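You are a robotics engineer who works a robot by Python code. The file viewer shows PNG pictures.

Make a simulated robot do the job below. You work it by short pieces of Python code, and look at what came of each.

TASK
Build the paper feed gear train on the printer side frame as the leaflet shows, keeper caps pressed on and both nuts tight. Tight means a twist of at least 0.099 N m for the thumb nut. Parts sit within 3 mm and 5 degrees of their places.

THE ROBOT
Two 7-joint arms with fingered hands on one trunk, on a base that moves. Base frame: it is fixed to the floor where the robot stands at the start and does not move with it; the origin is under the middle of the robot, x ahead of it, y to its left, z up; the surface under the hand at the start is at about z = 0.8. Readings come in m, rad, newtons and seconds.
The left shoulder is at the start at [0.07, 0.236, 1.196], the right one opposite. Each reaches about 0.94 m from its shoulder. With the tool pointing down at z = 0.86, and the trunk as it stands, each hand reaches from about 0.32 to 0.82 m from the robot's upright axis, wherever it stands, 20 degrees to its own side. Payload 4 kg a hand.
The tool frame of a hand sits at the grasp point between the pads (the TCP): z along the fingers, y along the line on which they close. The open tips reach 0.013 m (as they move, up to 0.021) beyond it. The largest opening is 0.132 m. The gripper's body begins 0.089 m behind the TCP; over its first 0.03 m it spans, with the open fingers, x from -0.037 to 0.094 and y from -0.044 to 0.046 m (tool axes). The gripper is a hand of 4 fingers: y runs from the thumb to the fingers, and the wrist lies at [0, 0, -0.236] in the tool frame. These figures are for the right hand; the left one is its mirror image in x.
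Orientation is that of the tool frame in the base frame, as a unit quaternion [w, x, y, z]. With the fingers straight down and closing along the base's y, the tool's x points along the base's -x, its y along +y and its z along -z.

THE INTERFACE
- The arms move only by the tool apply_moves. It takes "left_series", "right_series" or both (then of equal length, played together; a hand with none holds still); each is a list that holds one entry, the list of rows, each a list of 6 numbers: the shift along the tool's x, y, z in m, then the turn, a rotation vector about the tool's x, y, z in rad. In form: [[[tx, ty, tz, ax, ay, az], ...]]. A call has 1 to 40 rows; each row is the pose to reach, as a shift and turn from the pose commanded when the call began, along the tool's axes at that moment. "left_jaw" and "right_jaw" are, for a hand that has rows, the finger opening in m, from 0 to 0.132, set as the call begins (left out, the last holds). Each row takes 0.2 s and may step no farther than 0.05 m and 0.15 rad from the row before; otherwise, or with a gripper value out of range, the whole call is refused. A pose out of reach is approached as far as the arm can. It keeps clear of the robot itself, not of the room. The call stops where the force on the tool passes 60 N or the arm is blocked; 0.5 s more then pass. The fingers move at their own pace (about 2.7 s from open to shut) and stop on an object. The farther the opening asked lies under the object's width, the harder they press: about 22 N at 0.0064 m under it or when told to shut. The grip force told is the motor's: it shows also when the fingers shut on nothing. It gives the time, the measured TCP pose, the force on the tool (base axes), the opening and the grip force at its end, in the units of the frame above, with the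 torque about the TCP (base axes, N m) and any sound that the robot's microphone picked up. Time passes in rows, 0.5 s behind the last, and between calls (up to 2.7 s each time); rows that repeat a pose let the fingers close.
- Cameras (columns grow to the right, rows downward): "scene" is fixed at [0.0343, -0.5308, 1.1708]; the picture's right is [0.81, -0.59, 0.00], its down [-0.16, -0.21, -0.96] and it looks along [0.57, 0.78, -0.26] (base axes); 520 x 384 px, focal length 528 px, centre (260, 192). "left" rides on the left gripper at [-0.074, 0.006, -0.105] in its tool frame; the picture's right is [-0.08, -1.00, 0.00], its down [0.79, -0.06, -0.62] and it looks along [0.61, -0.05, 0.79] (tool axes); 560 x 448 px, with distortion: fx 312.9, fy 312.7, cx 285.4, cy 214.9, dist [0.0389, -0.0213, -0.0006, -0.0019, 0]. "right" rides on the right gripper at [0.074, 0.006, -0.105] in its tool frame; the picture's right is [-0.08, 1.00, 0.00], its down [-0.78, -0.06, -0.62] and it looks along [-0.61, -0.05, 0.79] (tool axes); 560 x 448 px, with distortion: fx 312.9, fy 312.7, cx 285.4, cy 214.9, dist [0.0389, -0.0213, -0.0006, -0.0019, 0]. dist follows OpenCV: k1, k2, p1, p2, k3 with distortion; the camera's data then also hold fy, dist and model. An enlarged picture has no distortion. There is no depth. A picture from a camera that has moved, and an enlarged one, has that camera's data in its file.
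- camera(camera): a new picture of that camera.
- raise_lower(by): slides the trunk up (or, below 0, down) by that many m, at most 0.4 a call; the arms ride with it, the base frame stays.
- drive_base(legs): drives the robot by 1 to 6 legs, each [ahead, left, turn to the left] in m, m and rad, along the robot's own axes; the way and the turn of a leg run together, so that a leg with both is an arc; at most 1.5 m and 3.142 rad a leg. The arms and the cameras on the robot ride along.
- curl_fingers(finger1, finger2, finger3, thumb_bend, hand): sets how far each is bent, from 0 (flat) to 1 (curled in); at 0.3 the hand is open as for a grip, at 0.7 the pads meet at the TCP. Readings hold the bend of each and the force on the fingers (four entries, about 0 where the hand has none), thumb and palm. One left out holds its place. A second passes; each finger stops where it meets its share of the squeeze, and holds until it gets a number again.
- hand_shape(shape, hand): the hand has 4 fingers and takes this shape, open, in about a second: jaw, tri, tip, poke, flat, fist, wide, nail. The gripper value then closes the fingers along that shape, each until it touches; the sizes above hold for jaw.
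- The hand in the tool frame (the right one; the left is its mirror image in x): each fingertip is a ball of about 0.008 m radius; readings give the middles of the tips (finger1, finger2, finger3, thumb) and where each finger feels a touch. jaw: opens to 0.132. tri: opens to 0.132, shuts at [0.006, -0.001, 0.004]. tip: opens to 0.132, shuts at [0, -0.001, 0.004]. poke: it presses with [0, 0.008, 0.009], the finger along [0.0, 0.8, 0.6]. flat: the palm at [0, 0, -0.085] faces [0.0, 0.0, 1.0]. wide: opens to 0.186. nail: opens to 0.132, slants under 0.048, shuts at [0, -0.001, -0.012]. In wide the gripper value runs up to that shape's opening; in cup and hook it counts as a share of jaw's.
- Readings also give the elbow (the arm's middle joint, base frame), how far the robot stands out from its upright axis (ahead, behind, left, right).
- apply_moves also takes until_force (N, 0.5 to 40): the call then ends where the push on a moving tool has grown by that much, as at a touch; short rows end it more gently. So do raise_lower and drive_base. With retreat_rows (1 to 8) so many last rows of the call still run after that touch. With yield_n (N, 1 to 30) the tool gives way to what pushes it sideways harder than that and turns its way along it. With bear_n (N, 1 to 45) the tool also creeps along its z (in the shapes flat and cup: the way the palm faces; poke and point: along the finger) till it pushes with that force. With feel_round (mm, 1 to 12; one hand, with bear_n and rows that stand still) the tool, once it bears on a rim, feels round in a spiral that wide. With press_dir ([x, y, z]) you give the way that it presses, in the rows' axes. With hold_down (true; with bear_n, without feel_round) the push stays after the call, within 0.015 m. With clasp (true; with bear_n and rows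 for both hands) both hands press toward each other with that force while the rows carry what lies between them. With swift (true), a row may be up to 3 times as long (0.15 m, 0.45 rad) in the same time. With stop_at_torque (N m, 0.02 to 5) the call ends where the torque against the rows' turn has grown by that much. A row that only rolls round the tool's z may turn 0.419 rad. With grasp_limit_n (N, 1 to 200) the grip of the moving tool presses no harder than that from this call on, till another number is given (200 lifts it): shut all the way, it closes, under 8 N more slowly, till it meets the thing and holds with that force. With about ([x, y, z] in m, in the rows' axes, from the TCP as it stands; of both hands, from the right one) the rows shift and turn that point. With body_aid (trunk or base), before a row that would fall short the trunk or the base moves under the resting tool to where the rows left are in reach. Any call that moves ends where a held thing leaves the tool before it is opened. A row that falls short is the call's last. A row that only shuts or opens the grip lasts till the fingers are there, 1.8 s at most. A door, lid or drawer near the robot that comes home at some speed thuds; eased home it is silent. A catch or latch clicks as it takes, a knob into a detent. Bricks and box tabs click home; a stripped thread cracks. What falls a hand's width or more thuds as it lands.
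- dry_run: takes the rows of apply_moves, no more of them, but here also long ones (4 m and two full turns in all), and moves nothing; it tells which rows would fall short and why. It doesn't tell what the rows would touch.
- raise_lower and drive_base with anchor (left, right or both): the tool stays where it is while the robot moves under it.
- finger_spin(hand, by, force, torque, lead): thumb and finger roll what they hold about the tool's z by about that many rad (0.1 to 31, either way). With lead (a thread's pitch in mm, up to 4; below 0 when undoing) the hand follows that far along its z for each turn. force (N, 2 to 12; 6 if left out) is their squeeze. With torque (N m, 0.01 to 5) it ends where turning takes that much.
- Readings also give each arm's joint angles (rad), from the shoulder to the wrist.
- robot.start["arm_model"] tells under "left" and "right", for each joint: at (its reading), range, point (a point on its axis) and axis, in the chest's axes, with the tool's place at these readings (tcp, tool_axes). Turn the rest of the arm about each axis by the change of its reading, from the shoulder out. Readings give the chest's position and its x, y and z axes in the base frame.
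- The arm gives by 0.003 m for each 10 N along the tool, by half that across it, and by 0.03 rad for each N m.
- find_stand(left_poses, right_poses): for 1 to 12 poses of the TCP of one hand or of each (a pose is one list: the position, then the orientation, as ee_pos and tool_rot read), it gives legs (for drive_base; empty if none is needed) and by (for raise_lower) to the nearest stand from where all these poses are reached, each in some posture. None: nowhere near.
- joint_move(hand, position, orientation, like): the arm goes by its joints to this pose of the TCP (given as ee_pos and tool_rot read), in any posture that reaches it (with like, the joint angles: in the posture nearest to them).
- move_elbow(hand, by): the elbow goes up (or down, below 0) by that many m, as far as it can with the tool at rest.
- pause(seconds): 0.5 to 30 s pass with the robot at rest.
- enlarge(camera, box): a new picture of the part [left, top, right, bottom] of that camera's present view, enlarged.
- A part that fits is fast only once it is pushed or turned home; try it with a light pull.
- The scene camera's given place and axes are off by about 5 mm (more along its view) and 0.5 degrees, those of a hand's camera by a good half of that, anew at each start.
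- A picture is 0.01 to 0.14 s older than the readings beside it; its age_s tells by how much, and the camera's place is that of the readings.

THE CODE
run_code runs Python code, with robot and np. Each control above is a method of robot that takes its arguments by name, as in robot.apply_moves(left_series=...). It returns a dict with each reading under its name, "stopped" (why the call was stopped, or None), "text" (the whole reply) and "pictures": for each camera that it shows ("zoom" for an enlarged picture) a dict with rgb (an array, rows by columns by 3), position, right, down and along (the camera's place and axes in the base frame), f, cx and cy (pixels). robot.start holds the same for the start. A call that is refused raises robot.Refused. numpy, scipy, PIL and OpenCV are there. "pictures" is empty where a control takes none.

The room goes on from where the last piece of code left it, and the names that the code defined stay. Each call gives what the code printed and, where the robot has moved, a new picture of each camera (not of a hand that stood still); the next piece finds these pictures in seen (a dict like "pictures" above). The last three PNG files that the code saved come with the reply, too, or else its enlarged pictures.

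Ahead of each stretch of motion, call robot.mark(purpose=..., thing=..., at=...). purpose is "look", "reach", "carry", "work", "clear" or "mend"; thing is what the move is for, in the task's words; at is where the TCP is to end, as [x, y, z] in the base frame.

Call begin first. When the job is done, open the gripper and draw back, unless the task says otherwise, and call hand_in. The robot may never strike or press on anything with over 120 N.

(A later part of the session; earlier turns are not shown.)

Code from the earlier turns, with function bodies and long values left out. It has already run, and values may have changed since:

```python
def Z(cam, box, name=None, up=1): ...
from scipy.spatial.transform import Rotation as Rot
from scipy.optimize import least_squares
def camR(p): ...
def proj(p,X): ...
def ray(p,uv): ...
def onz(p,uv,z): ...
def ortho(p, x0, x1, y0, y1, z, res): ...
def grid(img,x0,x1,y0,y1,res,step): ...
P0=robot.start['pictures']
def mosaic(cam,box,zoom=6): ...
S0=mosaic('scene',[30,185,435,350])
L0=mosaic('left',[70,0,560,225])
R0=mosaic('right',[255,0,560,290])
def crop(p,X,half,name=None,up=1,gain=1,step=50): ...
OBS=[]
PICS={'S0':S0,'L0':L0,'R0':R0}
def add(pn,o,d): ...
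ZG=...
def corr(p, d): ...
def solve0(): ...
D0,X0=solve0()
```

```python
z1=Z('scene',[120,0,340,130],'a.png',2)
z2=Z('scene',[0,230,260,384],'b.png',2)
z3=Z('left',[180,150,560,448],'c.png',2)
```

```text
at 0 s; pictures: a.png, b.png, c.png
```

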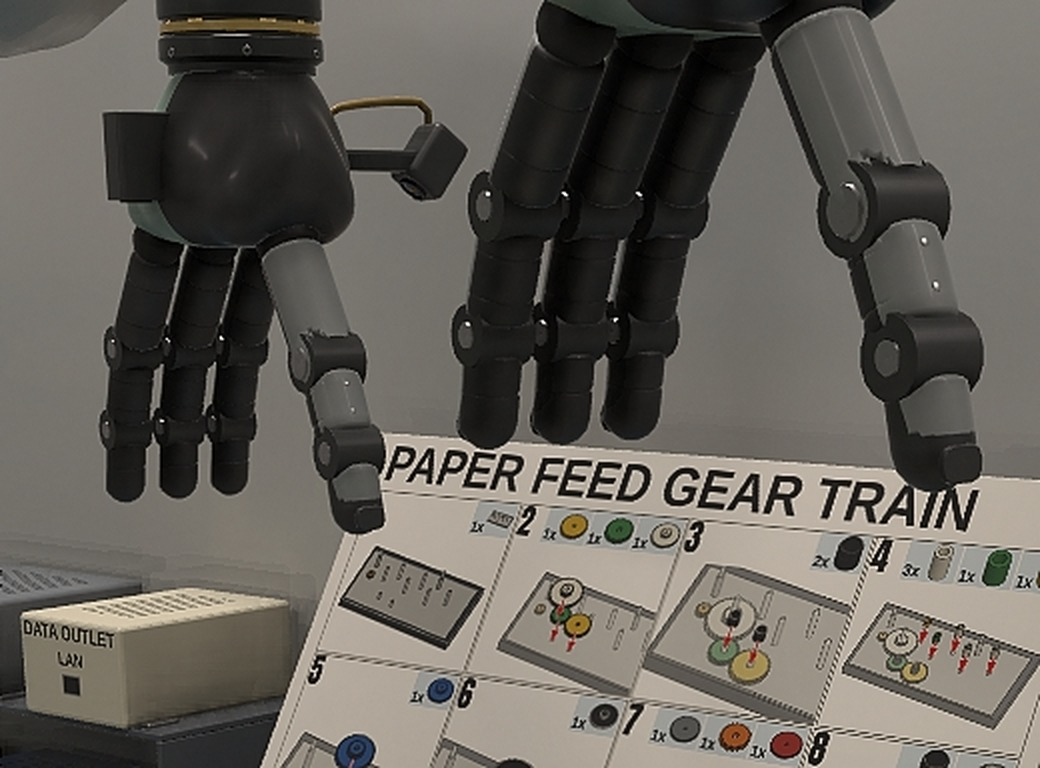

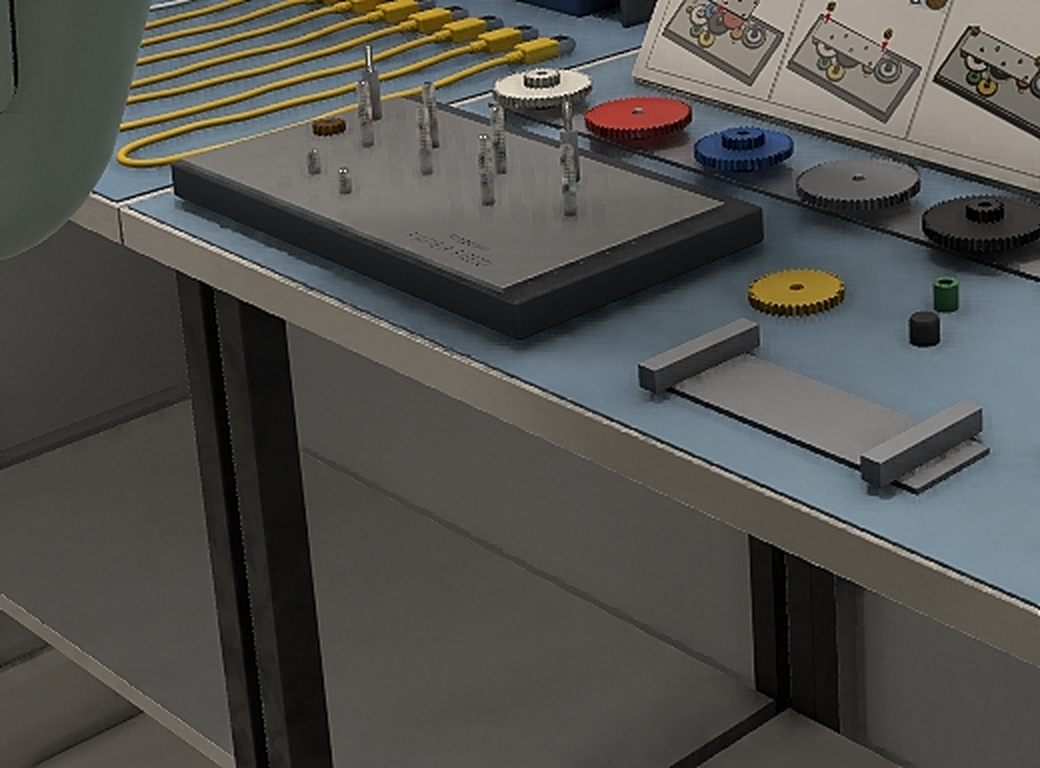

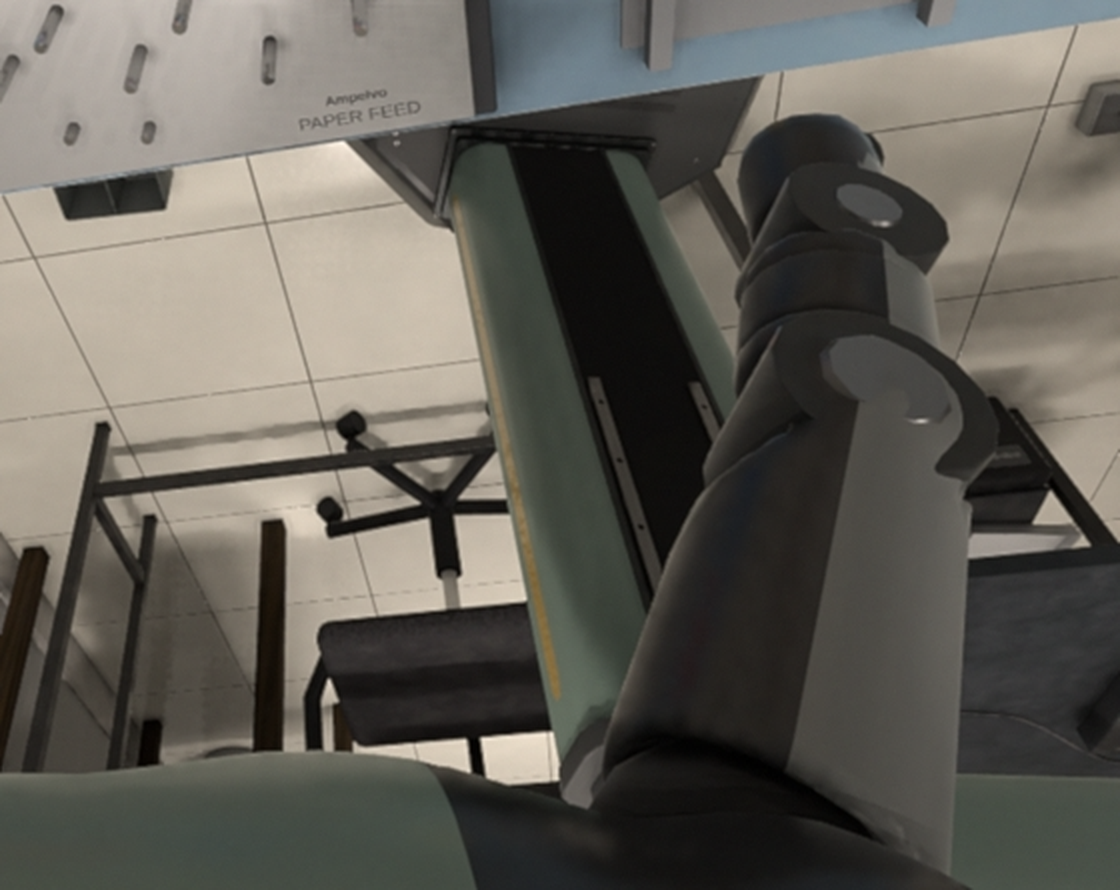

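```python
z1=Z('left',[170,180,270,260],'a.png',2)
z2=Z('left',[280,165,450,260],'b.png',2)
z3c=z3
def d2(p,uv,z,up=2): return onz(p,np.array(uv)/up,z)
for uv in [(55,188),(66,220),(165,209),(173,170)]:
    print(uv,[d2(z3c,uv,z)[:2] for z in (0,0.15,0.3,0.45)])
for uv in [(345,143),(437,225),(760,78),(720,172),(455,130),(655,143)]:
    print('base',uv,[d2(z3c,uv,z)[:2] for z in (0.1,0.2,0.3)])
print('rack',d2(z3c,(103,425),0),d2(z3c,(490,405),0),'chair',d2(z3c,(350,425),0.03))
print(z1['f'],z1['cx'],z1['cy'],z2['f'],z2['cx'],z2['cy'])
```

```text
(55, 188) [array([-0.3779,  0.6796]), array([-0.26  ,  0.6373]), array([-0.1421,  0.5949]), array([-0.0243,  0.5525])]
(66, 220) [array([-0.4431,  0.6677]), array([-0.3169,  0.6268]), array([-0.1908,  0.586 ]), array([-0.0646,  0.5451])]
(165, 209) [array([-0.4077,  0.5056]), array([-0.286 ,  0.4854]), array([-0.1644,  0.4651]), array([-0.0427,  0.4449])]
(173, 170) [array([-0.328 ,  0.4916]), array([-0.2164,  0.4731]), array([-0.1049,  0.4547]), array([0.0066, 0.4362])]
base (345, 143) [array([-0.188 ,  0.2373]), array([-0.1197,  0.2474]), array([-0.0514,  0.2575])]
base (437, 225) [array([-0.3266,  0.0839]), array([-0.2455,  0.1082]), array([-0.1644,  0.1325])]
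base (760, 78) [array([-0.0408, -0.3065]), array([ 0.0139, -0.2461]), array([ 0.0685, -0.1856])]
base (720, 172) [array([-0.1974, -0.3077]), array([-0.1282, -0.2471]), array([-0.0591, -0.1865])]
base (455, 130) [array([-0.1545,  0.0866]), array([-0.0893,  0.1107]), array([-0.0241,  0.1347])]
base (655, 143) [array([-0.1548, -0.1984]), array([-0.0896, -0.148 ]), array([-0.0244, -0.0975])]
rack [-0.9691  0.6387  0.    ] [-0.8513 -0.1173  0.    ] chair [-0.8949  0.1538  0.03  ]
1742.0 641.6 194.2 1036.9 17.8 230.4
at 0 s; pictures: a.png, b.png
```

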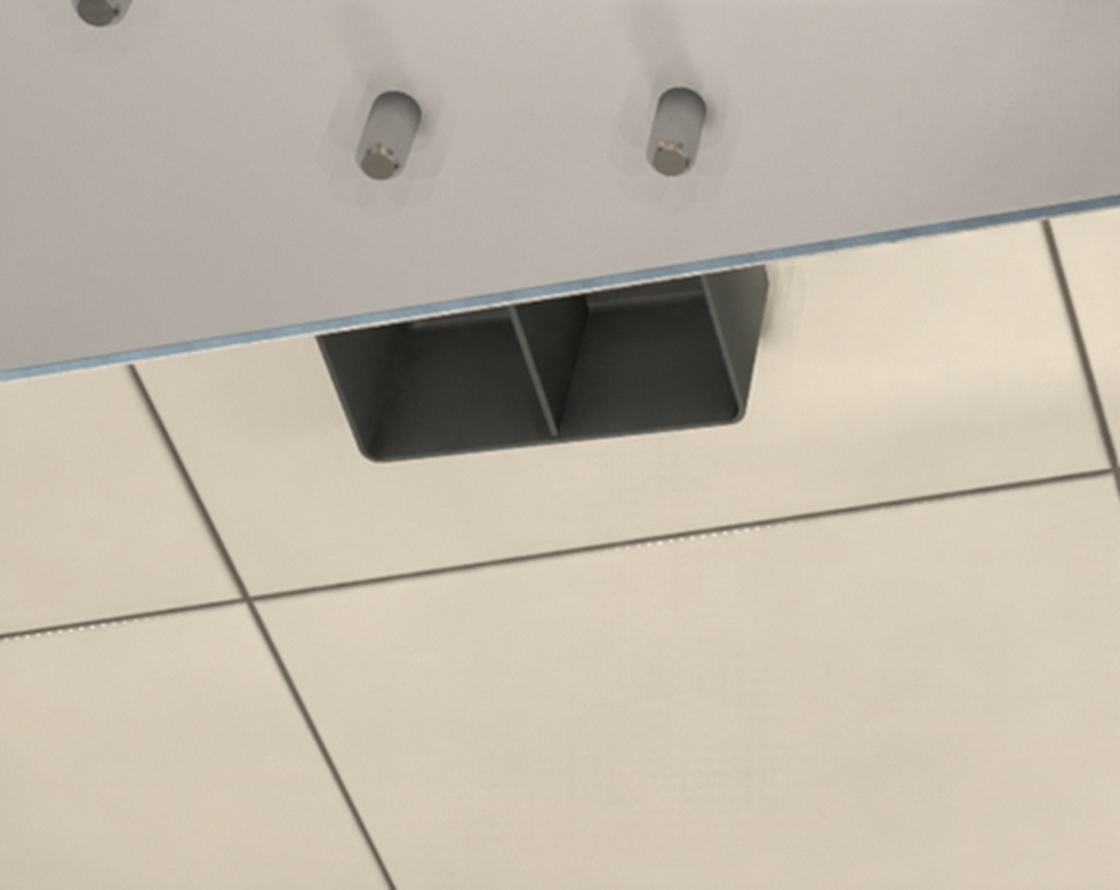

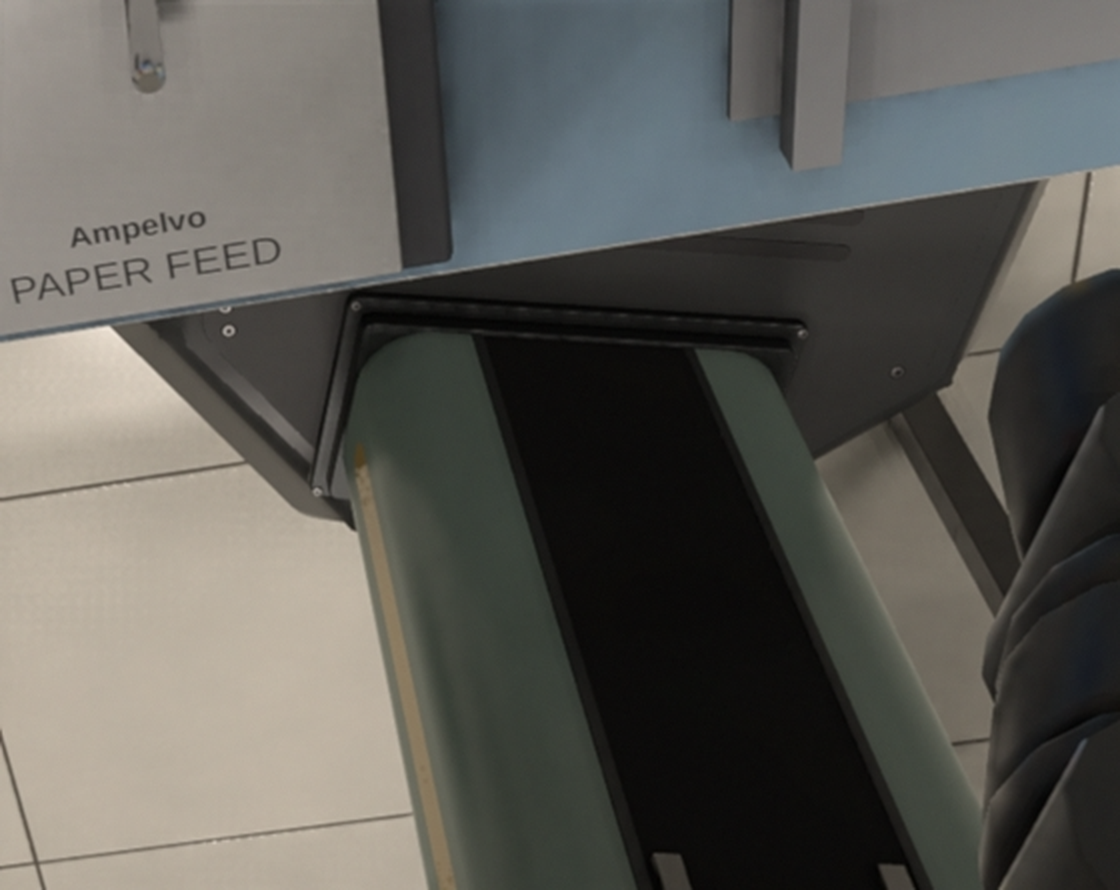

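```python
AM=robot.start['arm_model']
def fk(hand,q,cp=np.zeros(3),cR=np.eye(3),pts=False):
    m=AM[hand]; R=np.eye(3); t=np.zeros(3); P=[];A=[]
    for i in range(7):
        p=np.array(m['point'][i]); a=np.array(m['axis'][i]); a=a/np.linalg.norm(a)
        P.append(R@p+t); A.append(R@a)
        Ri=Rot.from_rotvec(a*(q[i]-m['at'][i])).as_matrix()
        t=R@(p-Ri@p)+t; R=R@Ri
    pos=cR@(R@np.array(m['tcp'])+t)+cp; ori=cR@R@np.array(m['tool_axes']).T
    if pts: return pos,ori,np.array(P)@cR.T+cp,np.array(A)@cR.T
    return pos,ori
def Rz(a): return Rot.from_rotvec([0,0,a]).as_matrix()
RD=np.diag([-1.,1,-1])
def ori(psi,tilt=0.0):
    # psi: yaw in degrees; tilt: degrees, top of the hand leans toward the tool's +x
    return Rz(np.radians(psi))@RD@Rot.from_rotvec([0,-np.radians(tilt),0]).as_matrix()
def quat(R):
    x,y,z,w=Rot.from_matrix(R).as_quat(); return [float(w),float(x),float(y),float(z)]
def q2R(q): return Rot.from_quat([q[1],q[2],q[3],q[0]]).as_matrix()
def ik(hand,pos,R,q0,cp,cR):
    lo,hi=np.array(AM[hand]['range']).T
    def f(q):
        p,o=fk(hand,q,cp,cR)
        return np.r_[(p-pos)*100,Rot.from_matrix(o@R.T).as_rotvec()*30,0.05*(q-q0),0.15*((q-(lo+hi)/2)/((hi-lo)/2))**5]
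    s=least_squares(f,np.clip(q0,lo+.01,hi-.01),bounds=(lo,hi))
    return s.x,np.linalg.norm(s.fun[:3])/100,np.min(np.minimum(s.x-lo,hi-s.x))
print(ori(0,15))
T={'gY':(X0['gY'],104,0),'pY':(X0['pY'],60,0),'rG':(X0['rG'],60,0),'gW':(X0['gW'],104,0),'bW':(X0['bW'],80,0),'p1':(X0['p1'],90,0),'pE':(X0['pE'],100,0),'bK':(X0['bK'],125,0),
   'sW3':(X0['sW3'],14,12),'sY':(X0['sY'],14,12),'plate':(X0['hK'],10,0),'plateP':(X0['pR'],-74,0),'gO':(X0['gO'],50,0)}
th=0.245
for (u,v,hd,cz) in [(0.04,0.17,th,1.195),(0.04,0.17,th,1.12),(0.04,0.10,th+0.2,1.15)]:
    b=Rz(th)@np.array([u,v,0]); cR=Rz(hd); cp=b+np.array([0,0,cz])
    print('stand',u,v,hd,cz,b)
    for n,(p,psi,tl) in T.items():
        q,e,mg=ik('right',p,ori(psi,tl),np.array([2.0,0.6,-1.5,1.3,-1.2,0.9,1.6-np.radians(psi)+0.2]),cp,cR)
        print(n,q.round(2),'err %.4f margin %.2f'%(e,mg),'elbow',fk('right',q,cp,cR,True)[2][3].round(2))
r=robot.find_stand(right_poses=[list(map(float,p))+quat(ori(psi,tl)) for p,psi,tl in list(T.values())[:12]])
print(r['text'])
```

```text
[[-0.9659  0.      0.2588]
 [ 0.      1.      0.    ]
 [-0.2588  0.     -0.9659]]
stand 0.04 0.17 0.245 1.195 [-0.0024  0.1746  0.    ]
gY [ 1.75  0.31 -2.05  1.9  -1.12  0.03 -0.01] err 0.0000 margin 0.35 elbow [ 0.46 -0.04  1.24]
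pY [ 1.79 -0.25 -1.91  1.68 -1.16  0.17  1.13] err 0.0000 margin 0.15 elbow [0.4  0.15 1.26]
rG [ 1.83  1.15 -2.12  2.28 -1.26 -0.12  0.27] err 0.0000 margin 0.20 elbow [ 0.35 -0.3   1.22]
gW [ 1.49 -0.4  -1.68  0.79 -1.37 -0.   -0.38] err 0.0275 margin 0.00 elbow [0.38 0.2  1.17]
bW [ 1.7  -0.38 -1.91  1.33 -1.22  0.21  0.58] err 0.0000 margin 0.02 elbow [0.38 0.19 1.23]
p1 [ 1.58 -0.4  -1.65  1.12 -1.47  0.05  0.2 ] err 0.0089 margin 0.00 elbow [0.38 0.2  1.2 ]
pE [ 1.89  0.03 -1.99  1.88 -1.09  0.19  0.32] err 0.0000 margin 0.37 elbow [0.44 0.06 1.29]
bK [ 1.75 -0.23 -1.94  1.58 -1.16  0.17 -0.12] err 0.0000 margin 0.17 elbow [0.41 0.14 1.24]
sW3 [ 1.55  0.23 -2.26  0.41 -1.    0.54  0.43] err 0.0000 margin 0.31 elbow [ 0.47 -0.01  1.17]
sY [ 1.53  0.11 -2.27  0.41 -0.99  0.52  0.55] err 0.0000 margin 0.29 elbow [0.46 0.03 1.16]
plate [ 1.63  0.34 -2.15  0.84 -1.18  0.4   0.64] err 0.0000 margin 0.29 elbow [ 0.47 -0.04  1.2 ]
plateP [ 1.57 -0.11 -1.67  1.42 -1.47  0.07  3.  ] err 0.0222 margin 0.00 elbow [0.43 0.11 1.19]
gO [ 1.76  0.87 -2.09  1.76 -1.19  0.05  0.24] err 0.0000 margin 0.28 elbow [ 0.42 -0.22  1.23]
stand 0.04 0.17 0.245 1.12 [-0.0024  0.1746  0.    ]
gY [ 1.95  0.32 -2.04  1.98 -1.12  0.2   0.05] err 0.0000 margin 0.35 elbow [ 0.45 -0.04  1.23]
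pY [ 2.   -0.23 -1.86  1.75 -1.12  0.35  1.19] err 0.0000 margin 0.17 elbow [0.39 0.14 1.25]
rG [ 2.17  1.14 -2.24  2.36 -1.33  0.09  0.34] err 0.0000 margin 0.14 elbow [ 0.34 -0.3   1.2 ]
gW [ 1.7  -0.4  -1.76  0.87 -1.37  0.24 -0.27] err 0.0257 margin 0.00 elbow [0.38 0.19 1.16]
bW [ 1.92 -0.37 -1.88  1.42 -1.18  0.39  0.66] err 0.0000 margin 0.04 elbow [0.37 0.18 1.22]
p1 [ 1.82 -0.4  -1.67  1.18 -1.45  0.28  0.26] err 0.0080 margin 0.00 elbow [0.37 0.19 1.19]
pE [ 2.07  0.06 -1.94  1.92 -1.08  0.36  0.36] err 0.0000 margin 0.38 elbow [0.42 0.05 1.28]
bK [ 1.96 -0.21 -1.9   1.65 -1.12  0.35 -0.06] err 0.0000 margin 0.19 elbow [0.4  0.13 1.24]
sW3 [ 1.69  0.26 -2.21  0.5  -1.13  0.52  0.39] err 0.0000 margin 0.33 elbow [ 0.47 -0.02  1.14]
sY [ 1.67  0.16 -2.19  0.52 -1.13  0.48  0.5 ] err 0.0000 margin 0.34 elbow [0.46 0.02 1.14]
plate [ 1.8   0.35 -2.22  0.95 -1.22  0.51  0.69] err 0.0000 margin 0.25 elbow [ 0.46 -0.05  1.18]
plateP [ 1.79 -0.13 -1.69  1.42 -1.47  0.31  3.  ] err 0.0270 margin 0.00 elbow [0.42 0.12 1.19]
gO [ 2.    0.86 -2.18  1.83 -1.24  0.2   0.29] err 0.0000 margin 0.23 elbow [ 0.4  -0.22  1.21]
stand 0.04 0.1 0.445 1.15 [0.0145 0.1067 0.    ]
gY [ 1.88  0.37 -2.05  2.01 -1.12  0.11  0.22] err 0.0000 margin 0.34 elbow [ 0.51 -0.03  1.24]
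pY [ 1.91 -0.22 -1.91  1.65 -1.14  0.3   1.27] err 0.0000 margin 0.18 elbow [0.42 0.15 1.25]
rG [ 2.02  1.26 -2.16  2.51 -1.37 -0.05  0.6 ] err 0.0003 margin 0.00 elbow [ 0.43 -0.32  1.19]
gW [ 1.7  -0.4  -1.97  0.76 -1.26  0.39 -0.15] err 0.0214 margin 0.00 elbow [0.38 0.2  1.18]
bW [ 1.83 -0.34 -1.94  1.3  -1.19  0.36  0.71] err 0.0000 margin 0.06 elbow [0.39 0.19 1.22]
p1 [ 1.72 -0.4  -1.71  0.99 -1.47  0.22  0.27] err 0.0051 margin 0.00 elbow [0.38 0.2  1.19]
pE [ 2.    0.08 -1.97  1.9  -1.09  0.29  0.5 ] err 0.0000 margin 0.37 elbow [0.47 0.06 1.28]
bK [ 1.87 -0.18 -1.95  1.57 -1.14  0.3   0.03] err 0.0000 margin 0.22 elbow [0.43 0.14 1.24]
sW3 [ 1.72  0.65 -2.03  1.   -1.14  0.18  0.61] err 0.0000 margin 0.32 elbow [ 0.52 -0.12  1.18]
sY [ 1.69  0.5  -2.03  0.96 -1.13  0.18  0.71] err 0.0000 margin 0.33 elbow [ 0.52 -0.07  1.17]
plate [ 1.8   0.62 -2.15  1.24 -1.2   0.32  0.9 ] err 0.0000 margin 0.26 elbow [ 0.52 -0.11  1.2 ]
plateP [ 1.71 -0.13 -1.74  1.25 -1.47  0.29  3.  ] err 0.0390 margin 0.00 elbow [0.45 0.14 1.19]
gO [ 1.95  1.04 -2.16  2.01 -1.26  0.06  0.49] err 0.0000 margin 0.21 elbow [ 0.47 -0.26  1.21]
legs: [[0.075, 0.15, 0.0], [0.0, 0.0, 1.047]]
by: 0.2
at 0 s; pictures: scene
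```

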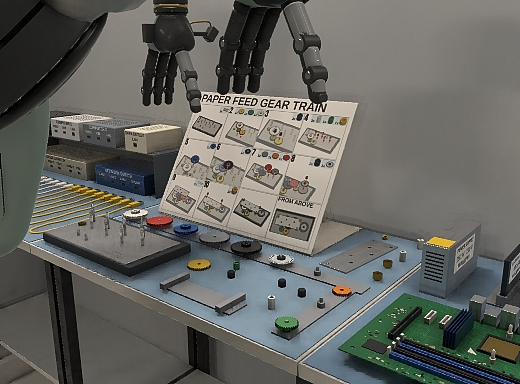

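```python
T={'gY':(X0['gY'],90,0),'pY':(X0['pY'],60,0),'bG':(X0['bG'],80,0),'rG':(X0['rG'],60,0),'gW':(X0['gW'],104,0),'bW':(X0['bW'],80,0),'p1':(X0['p1'],90,0),'pE':(X0['pE'],100,0),'bK':(X0['bK'],125,0),
   'sW3':(X0['sW3'],170,22),'sY':(X0['sY'],180,16),'sW2':(X0['sW2'],170,10),'plate':(X0['hK'],190,0),'plateP':(X0['pR'],106,0),'gO':(X0['gO'],50,0),'n2':(X0['n2'],100,0)}
for (x,y,hd,cz) in [(0,0,0,1.195),(0,0,-0.35,1.195),(0.03,-0.05,-0.2,1.195)]:
    b=np.array([x,y,0]); cR=Rz(hd); cp=b+np.array([0.004,0,cz])
    print('stand',x,y,hd,cz)
    for n,(p,psi,tl) in T.items():
        q0=np.array(AM['left']['at']); q0[6]+=np.radians(psi)
        q,e,mg=ik('left',p,ori(psi,tl),q0,cp,cR)
        q0=np.array([1.8,0.6,1.9,1.5,1.1,-0.1,-1.6+np.radians(psi)])
        q2,e2,mg2=ik('left',p,ori(psi,tl),q0,cp,cR)
        print('%6s'%n,q.round(2),'err %.4f m %.2f'%(e,mg),fk('left',q,cp,cR,True)[2][3].round(2),'|',q2.round(2),'err %.4f m %.2f'%(e2,mg2),fk('left',q2,cp,cR,True)[2][3].round(2))
```

```text
.25] err 0.0000 m 0.01 [0.35 0.42 1.3 ] | [ 2.06 -0.4   2.57  2.03  0.8   0.12  0.14] err 0.0316 m 0.00 [0.37 0.11 1.33]
    pY [-0.32  2.   -0.16  2.38 -0.93 -0.05 -1.26] err 0.0000 m 0.13 [0.14 0.55 1.32] | [ 2.02 -0.18  2.2   2.39  0.88 -0.04 -0.99] err 0.0000 m 0.13 [0.39 0.2  1.33]
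    bG [-0.23  2.01 -0.34  2.31 -0.86 -0.03 -1.04] err 0.0000 m 0.20 [0.13 0.55 1.32] | [ 1.92 -0.11  2.11  2.31  0.97 -0.05 -0.69] err 0.0000 m 0.20 [0.4  0.22 1.3 ]
    rG [-1.15  2.57  0.98  2.23 -0.79  0.04 -0.51] err 0.1196 m 0.00 [0.36 0.4  1.3 ] | [ 1.29 -0.4   2.57  0.03  1.47  1.04  1.35] err 0.1265 m 0.00 [0.38 0.11 1.08]
    gW [-0.77  2.16  0.11  1.7  -0.78  0.32 -0.8 ] err 0.0000 m 0.38 [0.23 0.52 1.31] | [1.81 0.03 2.05 1.66 1.07 0.2  0.14] err 0.0000 m 0.40 [0.41 0.27 1.26]
    bW [-0.33  2.02 -0.24  2.18 -0.86  0.04 -1.1 ] err 0.0000 m 0.33 [0.14 0.55 1.32] | [ 1.9  -0.09  2.1   2.17  0.99  0.01 -0.6 ] err 0.0000 m 0.31 [0.4  0.23 1.29]
    p1 [-0.2   2.07 -0.31  2.09 -0.88  0.19 -1.01] err 0.0000 m 0.42 [0.13 0.54 1.35] | [ 1.97 -0.03  2.02  2.08  1.01  0.16 -0.43] err 0.0000 m 0.37 [0.4  0.25 1.32]
    pE [-0.77  2.25  0.42  2.31 -0.92  0.06 -0.24] err 0.0000 m 0.20 [0.25 0.5  1.34] | [ 2.27 -0.33  2.56  2.32  0.64  0.1   0.06] err 0.0000 m 0.01 [0.34 0.14 1.39]
    bK [-0.55  2.04  0.04  2.26 -0.9  -0.01 -0.13] err 0.0000 m 0.25 [0.18 0.54 1.32] | [ 2.   -0.2   2.24  2.26  0.87 -0.01  0.27] err 0.0000 m 0.20 [0.39 0.19 1.32]
   sW3 [-1.15  2.57  0.85  1.53 -0.74  0.44  0.94] err 0.2374 m 0.00 [0.36 0.4  1.3 ] | [ 1.57 -0.27  2.57  0.37  1.01  0.93  2.57] err 0.1107 m 0.00 [0.41 0.16 1.17]
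    sY [-1.15  2.57  0.77  1.49 -0.7   0.43  1.05] err 0.1967 m 0.00 [0.36 0.41 1.3 ] | [ 1.55 -0.17  2.57  0.37  1.01  0.89  2.66] err 0.0834 m 0.00 [0.42 0.19 1.16]
   sW2 [-1.15  2.57  0.87  1.65 -0.73  0.31  0.99] err 0.1907 m 0.00 [0.36 0.4  1.3 ] | [ 1.56 -0.31  2.57  0.36  1.05  0.91  2.65] err 0.0497 m 0.00 [0.41 0.14 1.17]
 plate [-1.15  2.57  0.81  1.68 -0.68  0.2   1.31] err 0.1489 m 0.00 [0.36 0.4  1.3 ] | [ 1.53 -0.25  2.57  0.35  1.    0.88  2.91] err 0.0067 m 0.00 [0.41 0.17 1.16]
plateP [-0.58  2.12  0.18  2.24 -0.93  0.09 -0.38] err 0.0000 m 0.27 [0.2  0.53 1.34] | [ 2.15 -0.24  2.32  2.25  0.79  0.11  0.01] err 0.0000 m 0.16 [0.37 0.17 1.36]
    gO [-1.15  2.57  0.9   1.97 -0.75  0.11 -0.91] err 0.1285 m 0.00 [0.36 0.4  1.3 ] | [ 1.4  -0.36  2.31  0.03  1.47  0.8   1.14] err 0.0437 m 0.00 [0.39 0.13 1.12]
    n2 [-1.15  2.57  0.86  1.74 -0.69  0.18 -0.2 ] err 0.1614 m 0.00 [0.36 0.4  1.3 ] | [ 1.54 -0.33  2.57  0.35  1.02  0.89  1.43] err 0.0056 m 0.00 [0.4  0.14 1.16]
stand 0 0 -0.35 1.195
    gY [-0.76  2.13  0.19  2.32 -0.83 -0.1  -0.24] err 0.0000 m 0.19 [0.39 0.42 1.31] | [ 2.02 -0.26  2.39  2.32  0.77 -0.09  0.08] err 0.0000 m 0.14 [0.42 0.02 1.32]
    pY [ 0.38  2.27 -1.29  2.48 -0.59 -0.09 -1.47] err 0.0000 m 0.03 [0.18 0.49 1.39] | [ 1.94  0.34  1.9   2.48  1.01 -0.11 -1.33] err 0.0000 m 0.04 [0.48 0.23 1.3 ]
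    bG [ 0.29  2.29 -1.36  2.4  -0.45 -0.05 -1.22] err 0.0000 m 0.12 [0.19 0.48 1.39] | [ 1.93  0.45  1.89  2.38  1.   -0.1  -1.  ] err 0.0000 m 0.13 [0.47 0.27 1.29]
    rG [-1.15  2.57  0.87  2.21 -0.9   0.02 -0.23] err 0.0368 m 0.00 [0.47 0.26 1.3 ] | [ 2.06 -0.4   2.57  2.03  0.99  0.13 -0.01] err 0.0874 m 0.00 [ 0.39 -0.02  1.33]
    gW [-0.03  2.12 -0.96  1.85 -0.52  0.31 -0.8 ] err 0.0000 m 0.44 [0.27 0.48 1.36] | [ 1.9   0.48  1.93  1.8   1.    0.17 -0.12] err 0.0000 m 0.46 [0.48 0.28 1.28]
    bW [ 0.25  2.26 -1.28  2.28 -0.47  0.04 -1.21] err 0.0000 m 0.23 [0.21 0.48 1.39] | [ 1.93  0.44  1.9   2.26  0.99 -0.03 -0.89] err 0.0000 m 0.25 [0.47 0.26 1.29]
    p1 [ 0.47  2.3  -1.3   2.18 -0.68  0.19 -1.14] err 0.0000 m 0.26 [0.16 0.49 1.39] | [ 2.04  0.46  1.77  2.17  0.99  0.13 -0.7 ] err 0.0000 m 0.35 [0.46 0.28 1.33]
    pE [ 0.11  2.1  -0.64  2.5  -0.86 -0.04 -0.34] err 0.0000 m 0.01 [0.26 0.49 1.36] | [ 2.01 -0.08  2.03  2.5   0.97 -0.04 -0.21] err 0.0000 m 0.01 [0.45 0.09 1.33]
    bK [ 0.22  2.21 -1.13  2.39 -0.57 -0.05 -0.27] err 0.0000 m 0.13 [0.22 0.49 1.38] | [ 1.89  0.27  1.95  2.37  1.02 -0.1  -0.02] err 0.0000 m 0.14 [0.48 0.2  1.29]
   sW3 [-1.15  2.57  0.56  1.25 -0.77  0.69  0.98] err 0.1281 m 0.00 [0.47 0.26 1.29] | [1.61 0.09 2.57 0.47 1.13 0.96 2.6 ] err 0.0714 m 0.00 [0.49 0.12 1.18]
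    sY [-1.15  2.57  0.41  1.22 -0.64  0.72  1.14] err 0.0929 m 0.00 [0.47 0.27 1.29] | [1.59 0.2  2.57 0.47 1.13 0.93 2.67] err 0.0454 m 0.00 [0.49 0.16 1.18]
   sW2 [-1.15  2.57  0.63  1.4  -0.79  0.51  1.06] err 0.0792 m 0.00 [0.47 0.26 1.3 ] | [1.6  0.05 2.57 0.47 1.18 0.93 2.69] err 0.0113 m 0.00 [0.48 0.11 1.18]
 plate [-1.15  2.57  0.55  1.46 -0.72  0.39  1.43] err 0.0391 m 0.00 [0.47 0.26 1.29] | [ 1.75 -0.19  2.31  1.12  0.99  0.45  2.68] err 0.0000 m 0.21 [0.45 0.04 1.24]
plateP [ 0.32  2.19 -0.98  2.4  -0.77  0.03 -0.5 ] err 0.0000 m 0.12 [0.21 0.49 1.37] | [ 1.97  0.13  1.91  2.39  1.02  0.01 -0.26] err 0.0000 m 0.12 [0.47 0.16 1.32]
    gO [-1.15  2.57  0.75  1.86 -0.85  0.17 -0.71] err 0.0273 m 0.00 [0.47 0.26 1.3 ] | [ 1.98 -0.4   2.57  1.63  0.83  0.34  0.07] err 0.0279 m 0.00 [ 0.4  -0.02  1.3 ]
    n2 [-1.15  2.57  0.65  1.53 -0.77  0.33 -0.08] err 0.0487 m 0.00 [0.47 0.26 1.3 ] | [ 1.75 -0.31  2.26  1.13  1.05  0.41  1.23] err 0.0000 m 0.09 [0.43 0.   1.24]
stand 0.03 -0.05 -0.2 1.195
    gY [-0.81  2.18  0.24  2.31 -0.81 -0.08 -0.34] err 0.0000 m 0.21 [0.37 0.41 1.32] | [ 2.04 -0.28  2.44  2.31  0.74 -0.07 -0.02] err 0.0000 m 0.12 [0.44 0.03 1.33]
    pY [ 0.32  2.23 -1.16  2.41 -0.62 -0.03 -1.57] err 0.0000 m 0.10 [0.16 0.46 1.38] | [ 1.93  0.27  1.92  2.4   1.02 -0.07 -1.34] err 0.0000 m 0.11 [0.47 0.22 1.3 ]
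    bG [ 0.24  2.24 -1.22  2.32 -0.5   0.01 -1.31] err 0.0000 m 0.20 [0.17 0.46 1.39] | [ 1.91  0.38  1.92  2.3   1.   -0.05 -1.  ] err 0.0000 m 0.22 [0.47 0.26 1.29]
    rG [-1.15  2.57  0.9   2.28 -0.9  -0.01 -0.31] err 0.0450 m 0.00 [0.46 0.27 1.3 ] | [ 2.07 -0.4   2.57  2.17  1.02  0.02 -0.28] err 0.1003 m 0.00 [ 0.42 -0.01  1.33]
    gW [-0.17  2.07 -0.71  1.75 -0.62  0.34 -0.92] err 0.0000 m 0.50 [0.25 0.47 1.34] | [ 1.86  0.42  1.97  1.7   1.03  0.2  -0.11] err 0.0000 m 0.44 [0.47 0.27 1.27]
    bW [ 0.16  2.21 -1.12  2.2  -0.52  0.1  -1.3 ] err 0.0000 m 0.31 [0.19 0.46 1.38] | [ 1.91  0.37  1.92  2.17  1.    0.01 -0.89] err 0.0000 m 0.34 [0.47 0.26 1.29]
    p1 [ 0.31  2.23 -1.12  2.09 -0.67  0.24 -1.22] err 0.0000 m 0.33 [0.16 0.46 1.38] | [ 2.02  0.4   1.83  2.07  0.99  0.17 -0.69] err 0.0000 m 0.44 [0.45 0.27 1.32]
    pE [ 0.03  2.07 -0.53  2.45 -0.88 -0.01 -0.47] err 0.0000 m 0.06 [0.23 0.47 1.35] | [ 2.02 -0.11  2.06  2.45  0.96 -0.02 -0.28] err 0.0000 m 0.06 [0.46 0.09 1.33]
    bK [ 0.14  2.17 -0.99  2.32 -0.61  0.   -0.37] err 0.0000 m 0.20 [0.2  0.46 1.37] | [ 1.89  0.21  1.97  2.3   1.02 -0.06 -0.05] err 0.0000 m 0.21 [0.48 0.2  1.29]
   sW3 [-1.15  2.57  0.67  1.36 -0.83  0.59  0.91] err 0.1416 m 0.00 [0.46 0.28 1.3 ] | [ 1.6  -0.02  2.57  0.47  1.14  0.98  2.57] err 0.0687 m 0.00 [0.49 0.11 1.18]
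    sY [-1.15  2.57  0.54  1.31 -0.73  0.62  1.04] err 0.1060 m 0.00 [0.46 0.28 1.29] | [1.58 0.1  2.57 0.46 1.13 0.94 2.63] err 0.0443 m 0.00 [0.49 0.15 1.17]
   sW2 [-1.15  2.57  0.72  1.5  -0.82  0.44  0.99] err 0.0926 m 0.00 [0.46 0.28 1.3 ] | [ 1.59 -0.05  2.57  0.46  1.19  0.94  2.65] err 0.0083 m 0.00 [0.49 0.1  1.18]
 plate [-1.15  2.57  0.63  1.55 -0.74  0.32  1.35] err 0.0522 m 0.00 [0.46 0.28 1.3 ] | [ 1.77 -0.3   2.34  1.15  0.97  0.45  2.6 ] err 0.0000 m 0.10 [0.46 0.02 1.24]
plateP [ 0.21  2.15 -0.83  2.33 -0.78  0.07 -0.61] err 0.0000 m 0.18 [0.19 0.47 1.37] | [ 1.97  0.08  1.94  2.32  1.01  0.04 -0.29] err 0.0000 m 0.19 [0.47 0.16 1.32]
    gO [-1.15  2.57  0.79  1.94 -0.85  0.13 -0.79] err 0.0385 m 0.00 [0.46 0.28 1.3 ] | [ 1.96 -0.4   2.57  1.6   0.91  0.36 -0.03] err 0.0473 m 0.00 [ 0.43 -0.01  1.3 ]
    n2 [-1.15  2.57  0.72  1.63 -0.78  0.27 -0.15] err 0.0618 m 0.00 [0.46 0.28 1.3 ] | [ 1.81 -0.4   2.39  1.2   0.95  0.45  1.09] err 0.0000 m 0.00 [ 0.44 -0.01  1.25]
at 0 s; pictures: none, as the robot has not moved
```

```python
T={'rG':(X0['rG'],60,0),'gW':(X0['gW'],104,0),'rR':(X0['rR'],104,0),'bW':(X0['bW'],80,0),'bG':(X0['bG'],80,0),'p1':(X0['p1'],90,0),'p1up':(X0['p1']+[0,0,.05],90,0),
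   'sW3':(X0['sW3'],14,12),'sY':(X0['sY'],14,12),'bBt':(X0['bB'],60,12),'plate':(X0['hK'],190,0),'plateP':(X0['pR'],106,0),'gY':(X0['gY'],90,0)}
for (u,v,hd,cz) in [(0.03,0.23,0.245,1.195),(0.03,0.23,0.35,1.195),(0.03,0.21,0.45,1.195),(0.04,0.23,0.3,1.14),(0.03,0.2,0.6,1.195)]:
    b=Rz(th)@np.array([u,v,0]); cR=Rz(hd); cp=b+np.array([0,0,cz])
    print('stand',u,v,hd,cz,b)
    s=''
    for n,(p,psi,tl) in T.items():
        q,e,mg=ik('right',p,ori(psi,tl),np.array([2.0,0.3,-1.8,1.3,-1.2,0.3,1.6-np.radians(psi)+0.2]),cp,cR)
        s+='%s e%.0f m%.2f j2=%.2f j4=%.2f j7=%.1f; '%(n,e*1000,mg,q[1],q[3],q[6])
    print(s)
r=robot.find_stand(right_poses=[list(map(float,p))+quat(ori(psi,tl)) for p,psi,tl in list(T.values())[:12]])
print(r['text'])
# front leg of the bench
SC=corr(P0['scene'],D0[0])
for uv in [(44.5,297.5),(58,384),(72,310),(83,384),(187.5,365),(209,372)]:
    d=ray(SC,uv); dv=-np.sin(th)*d[0]+np.cos(th)*d[1]; pv=-np.sin(th)*SC['position'][0]+np.cos(th)*SC['position'][1]
    X=SC['position']+d*(0.44-pv)/dv; print(uv,(Rz(-th)@X).round(3))
```

```text
stand 0.03 0.23 0.245 1.195 [-0.0267  0.2304  0.    ]
rG e0 m0.17 j2=1.30 j4=2.17 j7=0.0; gW e5 m0.00 j2=-0.40 j4=0.72 j7=-0.4; rR e0 m0.22 j2=-0.18 j4=1.15 j7=-0.2; bW e0 m0.18 j2=-0.22 j4=1.55 j7=0.6; bG e0 m0.22 j2=-0.19 j4=1.72 j7=0.7; p1 e0 m0.10 j2=-0.30 j4=1.38 j7=0.4; p1up e0 m0.11 j2=-0.30 j4=1.42 j7=0.4; sW3 e2 m0.00 j2=0.23 j4=0.28 j7=0.6; sY e0 m0.01 j2=0.14 j4=0.35 j7=0.7; bBt e0 m0.39 j2=-0.01 j4=1.79 j7=1.0; plate e0 m0.28 j2=0.35 j4=0.72 j7=-2.6; plateP e0 m0.37 j2=0.01 j4=1.78 j7=0.2; gY e0 m0.34 j2=0.48 j4=1.95 j7=0.1; 
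stand 0.03 0.23 0.35 1.195 [-0.0267  0.2304  0.    ]
rG e0 m0.09 j2=1.50 j4=2.23 j7=0.0; gW e0 m0.13 j2=-0.27 j4=0.98 j7=-0.2; rR e0 m0.33 j2=-0.02 j4=1.30 j7=-0.1; bW e0 m0.30 j2=-0.10 j4=1.66 j7=0.7; bG e0 m0.32 j2=-0.08 j4=1.81 j7=0.8; p1 e0 m0.22 j2=-0.18 j4=1.50 j7=0.5; p1up e0 m0.23 j2=-0.17 j4=1.54 j7=0.5; sW3 e0 m0.36 j2=0.45 j4=0.43 j7=0.3; sY e0 m0.40 j2=0.40 j4=0.51 j7=0.4; bBt e0 m0.40 j2=0.10 j4=1.89 j7=1.1; plate e0 m0.33 j2=0.58 j4=0.92 j7=-2.6; plateP e0 m0.37 j2=0.13 j4=1.88 j7=0.2; gY e0 m0.32 j2=0.62 j4=2.04 j7=0.1; 
stand 0.03 0.21 0.45 1.195 [-0.0218  0.211   0.    ]
rG e0 m0.11 j2=1.63 j4=2.32 j7=0.1; gW e0 m0.22 j2=-0.18 j4=1.06 j7=-0.1; rR e0 m0.33 j2=0.07 j4=1.37 j7=-0.0; bW e0 m0.35 j2=-0.04 j4=1.69 j7=0.8; bG e0 m0.36 j2=-0.03 j4=1.84 j7=0.9; p1 e0 m0.29 j2=-0.11 j4=1.54 j7=0.5; p1up e0 m0.30 j2=-0.10 j4=1.57 j7=0.6; sW3 e0 m0.38 j2=0.72 j4=0.73 j7=0.3; sY e0 m0.39 j2=0.63 j4=0.80 j7=0.5; bBt e0 m0.39 j2=0.15 j4=1.92 j7=1.1; plate e0 m0.31 j2=0.76 j4=1.09 j7=-2.5; plateP e0 m0.37 j2=0.19 j4=1.92 j7=0.3; gY e0 m0.31 j2=0.71 j4=2.10 j7=0.2; 
stand 0.04 0.23 0.3 1.14 [-0.017   0.2328  0.    ]
rG e0 m0.00 j2=1.44 j4=2.30 j7=0.1; gW e0 m0.07 j2=-0.33 j4=1.03 j7=-0.1; rR e0 m0.32 j2=-0.08 j4=1.35 j7=-0.1; bW e0 m0.26 j2=-0.14 j4=1.69 j7=0.7; bG e0 m0.28 j2=-0.12 j4=1.85 j7=0.9; p1 e0 m0.18 j2=-0.23 j4=1.52 j7=0.5; p1up e0 m0.19 j2=-0.22 j4=1.53 j7=0.5; sW3 e0 m0.35 j2=0.42 j4=0.49 j7=0.3; sY e0 m0.34 j2=0.38 j4=0.60 j7=0.4; bBt e0 m0.40 j2=0.05 j4=1.93 j7=1.1; plate e0 m0.28 j2=0.53 j4=0.98 j7=-2.5; plateP e0 m0.38 j2=0.09 j4=1.90 j7=0.3; gY e0 m0.32 j2=0.56 j4=2.09 j7=0.2; 
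stand 0.03 0.2 0.6 1.195 [-0.0194  0.2013  0.    ]
rG e0 m0.12 j2=1.88 j4=2.40 j7=0.1; gW e0 m0.32 j2=0.03 j4=1.26 j7=0.0; rR e0 m0.33 j2=0.26 j4=1.53 j7=0.0; bW e0 m0.36 j2=0.11 j4=1.80 j7=0.9; bG e0 m0.37 j2=0.11 j4=1.94 j7=1.0; p1 e0 m0.35 j2=0.05 j4=1.66 j7=0.6; p1up e0 m0.36 j2=0.05 j4=1.70 j7=0.7; sW3 e0 m0.37 j2=1.02 j4=0.97 j7=0.4; sY e0 m0.38 j2=0.92 j4=1.04 j7=0.5; bBt e0 m0.38 j2=0.29 j4=2.02 j7=1.2; plate e0 m0.27 j2=1.03 j4=1.26 j7=-2.5; plateP e0 m0.35 j2=0.35 j4=2.03 j7=0.4; gY e0 m0.27 j2=0.90 j4=2.21 j7=0.3; 
legs: [[0.075, 0.225, 0.0], [0.0, 0.0, 0.262]]
by: 0.0
(44.5, 297.5) [0.367 0.44  0.679]
(58, 384) [0.373 0.44  0.473]
(72, 310) [0.423 0.44  0.628]
(83, 384) [0.43  0.44  0.442]
(187.5, 365) [0.738 0.44  0.333]
(209, 372) [0.817 0.44  0.269]
at 0 s; pictures: scene
```

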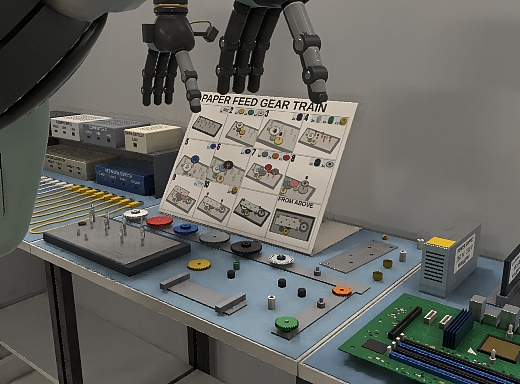

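```python
za=Z('scene',[310,90,500,310],'a.png',2)
zb=Z('right',[230,190,450,350],'b.png',2)
zc=Z('scene',[330,190,430,270],'c.png',2)
RC0=corr(R0,D0[2])
S0h=mosaic('scene',[130,0,340,125])
```

```text
at 0 s; pictures: a.png, b.png, c.png
```

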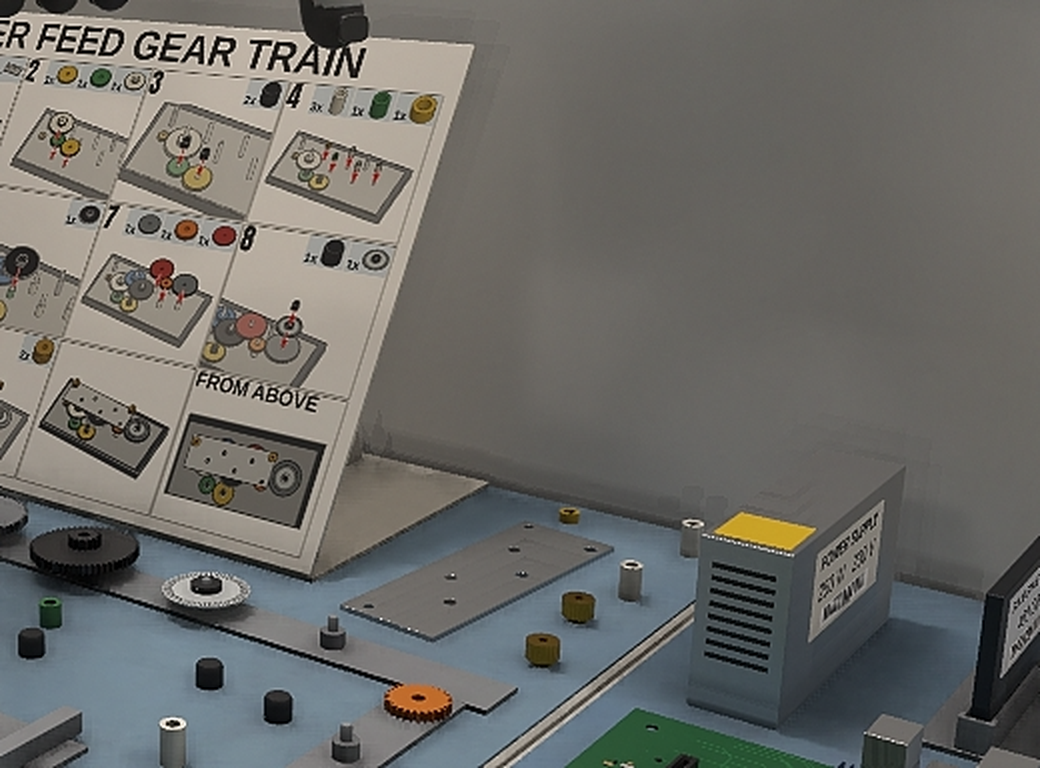

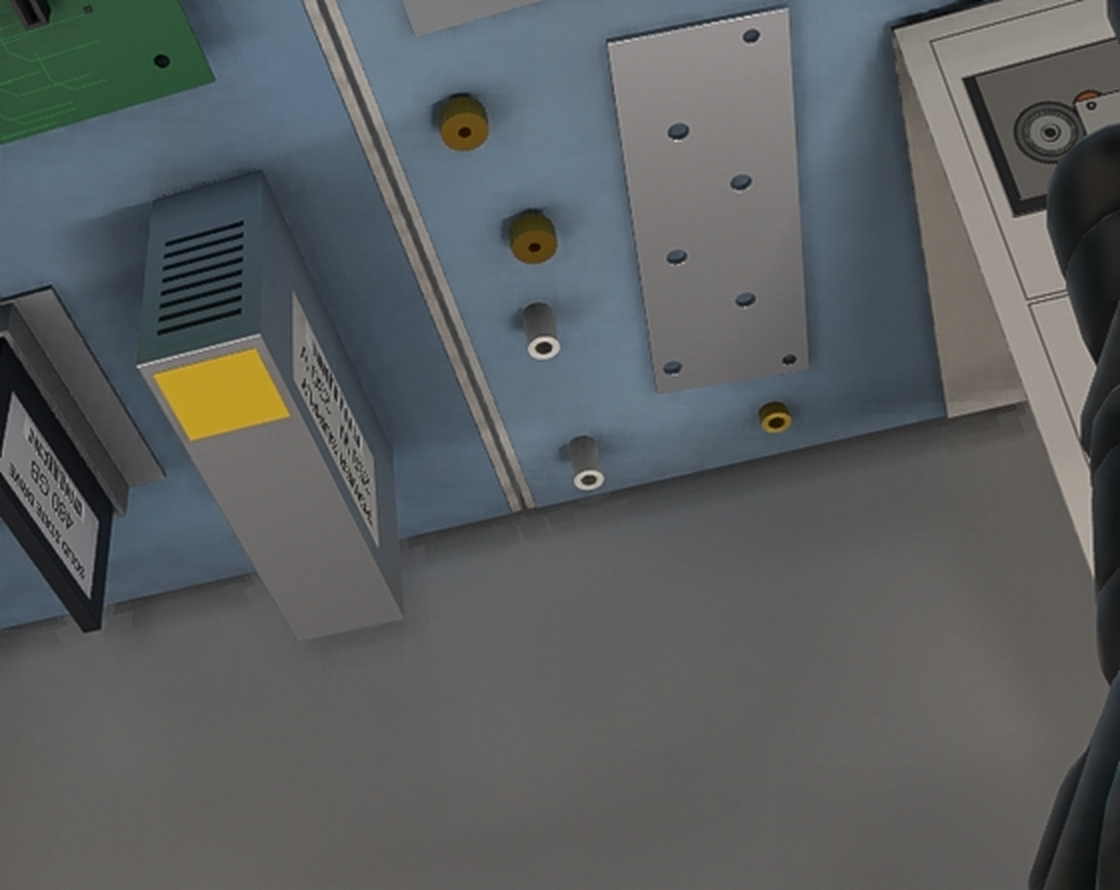

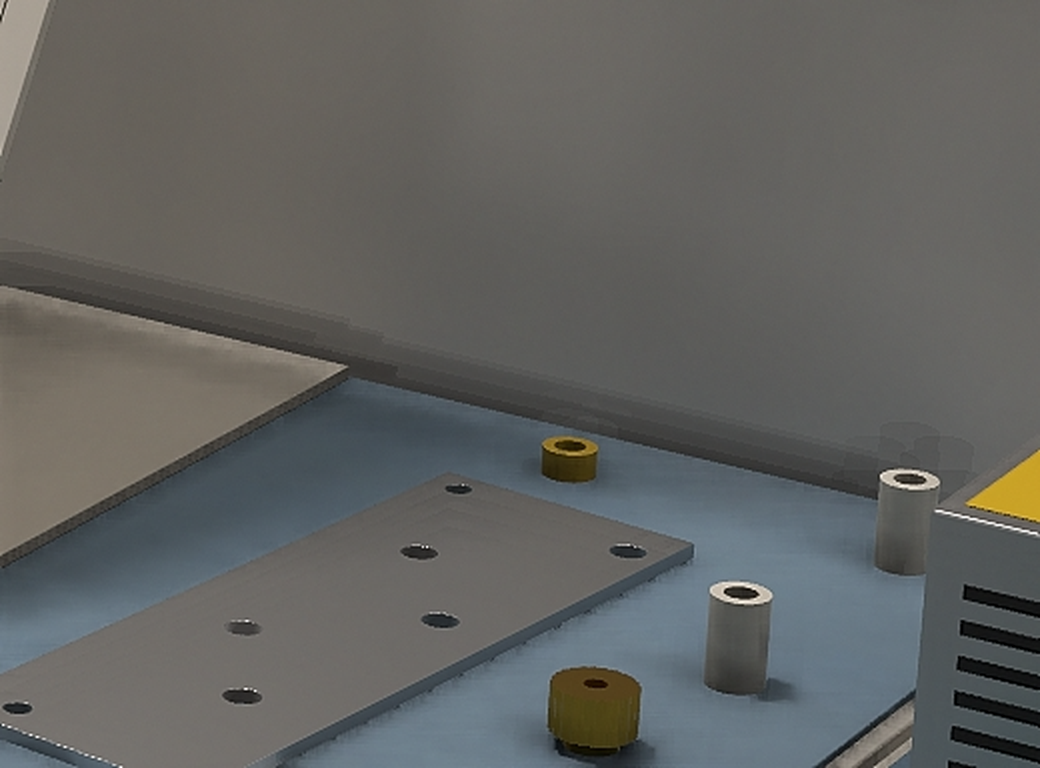

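```python
def tri(obs):
    A=np.zeros((3,3)); b=np.zeros(3)
    for p,uv in obs:
        d=ray(p,uv); M=np.eye(3)-np.outer(d,d); A+=M; b+=M@p['position']
    return np.linalg.solve(A,b)
A=corr(za,D0[0]); B=corr(zb,D0[2]); bench=lambda X:(Rz(-th)@X).round(3)
for n,a,b in [('psu front-left top',(703,535),(262,335)),('psu front right top',(795,550),(138,366)),('psu back right top',(906,466),(297,640)),('stand back corner',(488,482),(947,417)),('stand front',(313,572),(893,30))]:
    print(n,bench(tri([(A,np.array(a)/2),(B,np.array(b)/2)])))
print('back edge',bench(onz(B,np.array([530,508])/2,0.801)),bench(onz(B,np.array([900,428])/2,0.801)))
d=ray(A,np.array([474,44])/2); dv=(Rz(-th)@d)[1]; pv=(Rz(-th)@A['position'])[1]; print('leaflet top right',bench(A['position']+d*(-0.012-pv)/dv))
robot.mark(purpose='reach',thing='stand in front of the printer side frame',at=[0.35,0.36,1.124])
r=robot.drive_base(legs=[[0.021,0.202,0.5]])
print(r['text'])
```

```text
psu front-left top [ 0.635 -0.228  0.881]
psu front right top [ 0.634 -0.268  0.884]
psu back right top [ 0.783 -0.266  0.882]
stand back corner [ 0.83  -0.017  0.805]
stand front [ 0.64  -0.022  0.808]
back edge [ 0.837 -0.182  0.801] [ 0.836 -0.034  0.801]
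leaflet top right [ 0.798 -0.012  1.065]
clock: 2.4
left_ee_pos: [0.2242, 0.7246, 1.0731]
left_tool_rot: [-0.001, -0.247, 0.969, -0.001]
left_contact_force: [-0.6, -0.5, 0.8]
left_ft_torque: [-0.04, -0.03, -0.01]
left_opening: 0.1318
left_gripper_force: 0.1
left_shape: jaw
left_bend: [0.3, 0.3, 0.3, 0.3]
left_finger forces: [0.1, 0.0, 0.0, 0.0, 0.0, 0.0]
left_fingertips: [[-0.0226, 0.0741, 0.0045], [0.0, 0.0736, 0.0045], [0.0229, 0.0738, 0.0051], [0.0008, -0.0763, 0.0041]]
left_joint angles: [-0.314, 2.532, 0.325, 1.967, -0.979, 0.738, -2.185]
left_elbow: [-0.0658, 0.6605, 1.4646]
right_ee_pos: [0.3499, 0.3579, 1.1249]
right_tool_rot: [-0.001, -0.246, 0.969, -0.001]
right_contact_force: [-0.4, 0.5, 0.1]
right_ft_torque: [0.0, 0.01, -0.01]
right_opening: 0.1318
right_gripper_force: 0.0
right_shape: jaw
right_bend: [0.3, 0.3, 0.3, 0.3]
right_finger forces: [0.0, 0.0, 0.0, 0.0, 0.1, 0.0]
right_fingertips: [[0.0225, 0.0738, 0.0053], [0.0002, 0.0731, 0.0058], [-0.0226, 0.0734, 0.0053], [-0.0008, -0.0755, 0.004]]
right_joint angles: [2.323, 0.344, -1.665, 1.941, -1.461, 0.717, 1.604]
right_elbow: [0.4055, 0.068, 1.4253]
trunk travel left (down, up): [-0.675, 0.265]
robot x, y, heading: [-0.0283, 0.1961, 0.496]
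stands out: [0.574, 0.288, 0.509, 0.381]
chest position: [-0.025, 0.2009, 1.1956]
chest axes: [[0.8784, 0.4779, -0.0029], [-0.4779, 0.8784, -0.0012], [0.002, 0.0024, 1.0]]
at 2 s; pictures: scene, right, left
```

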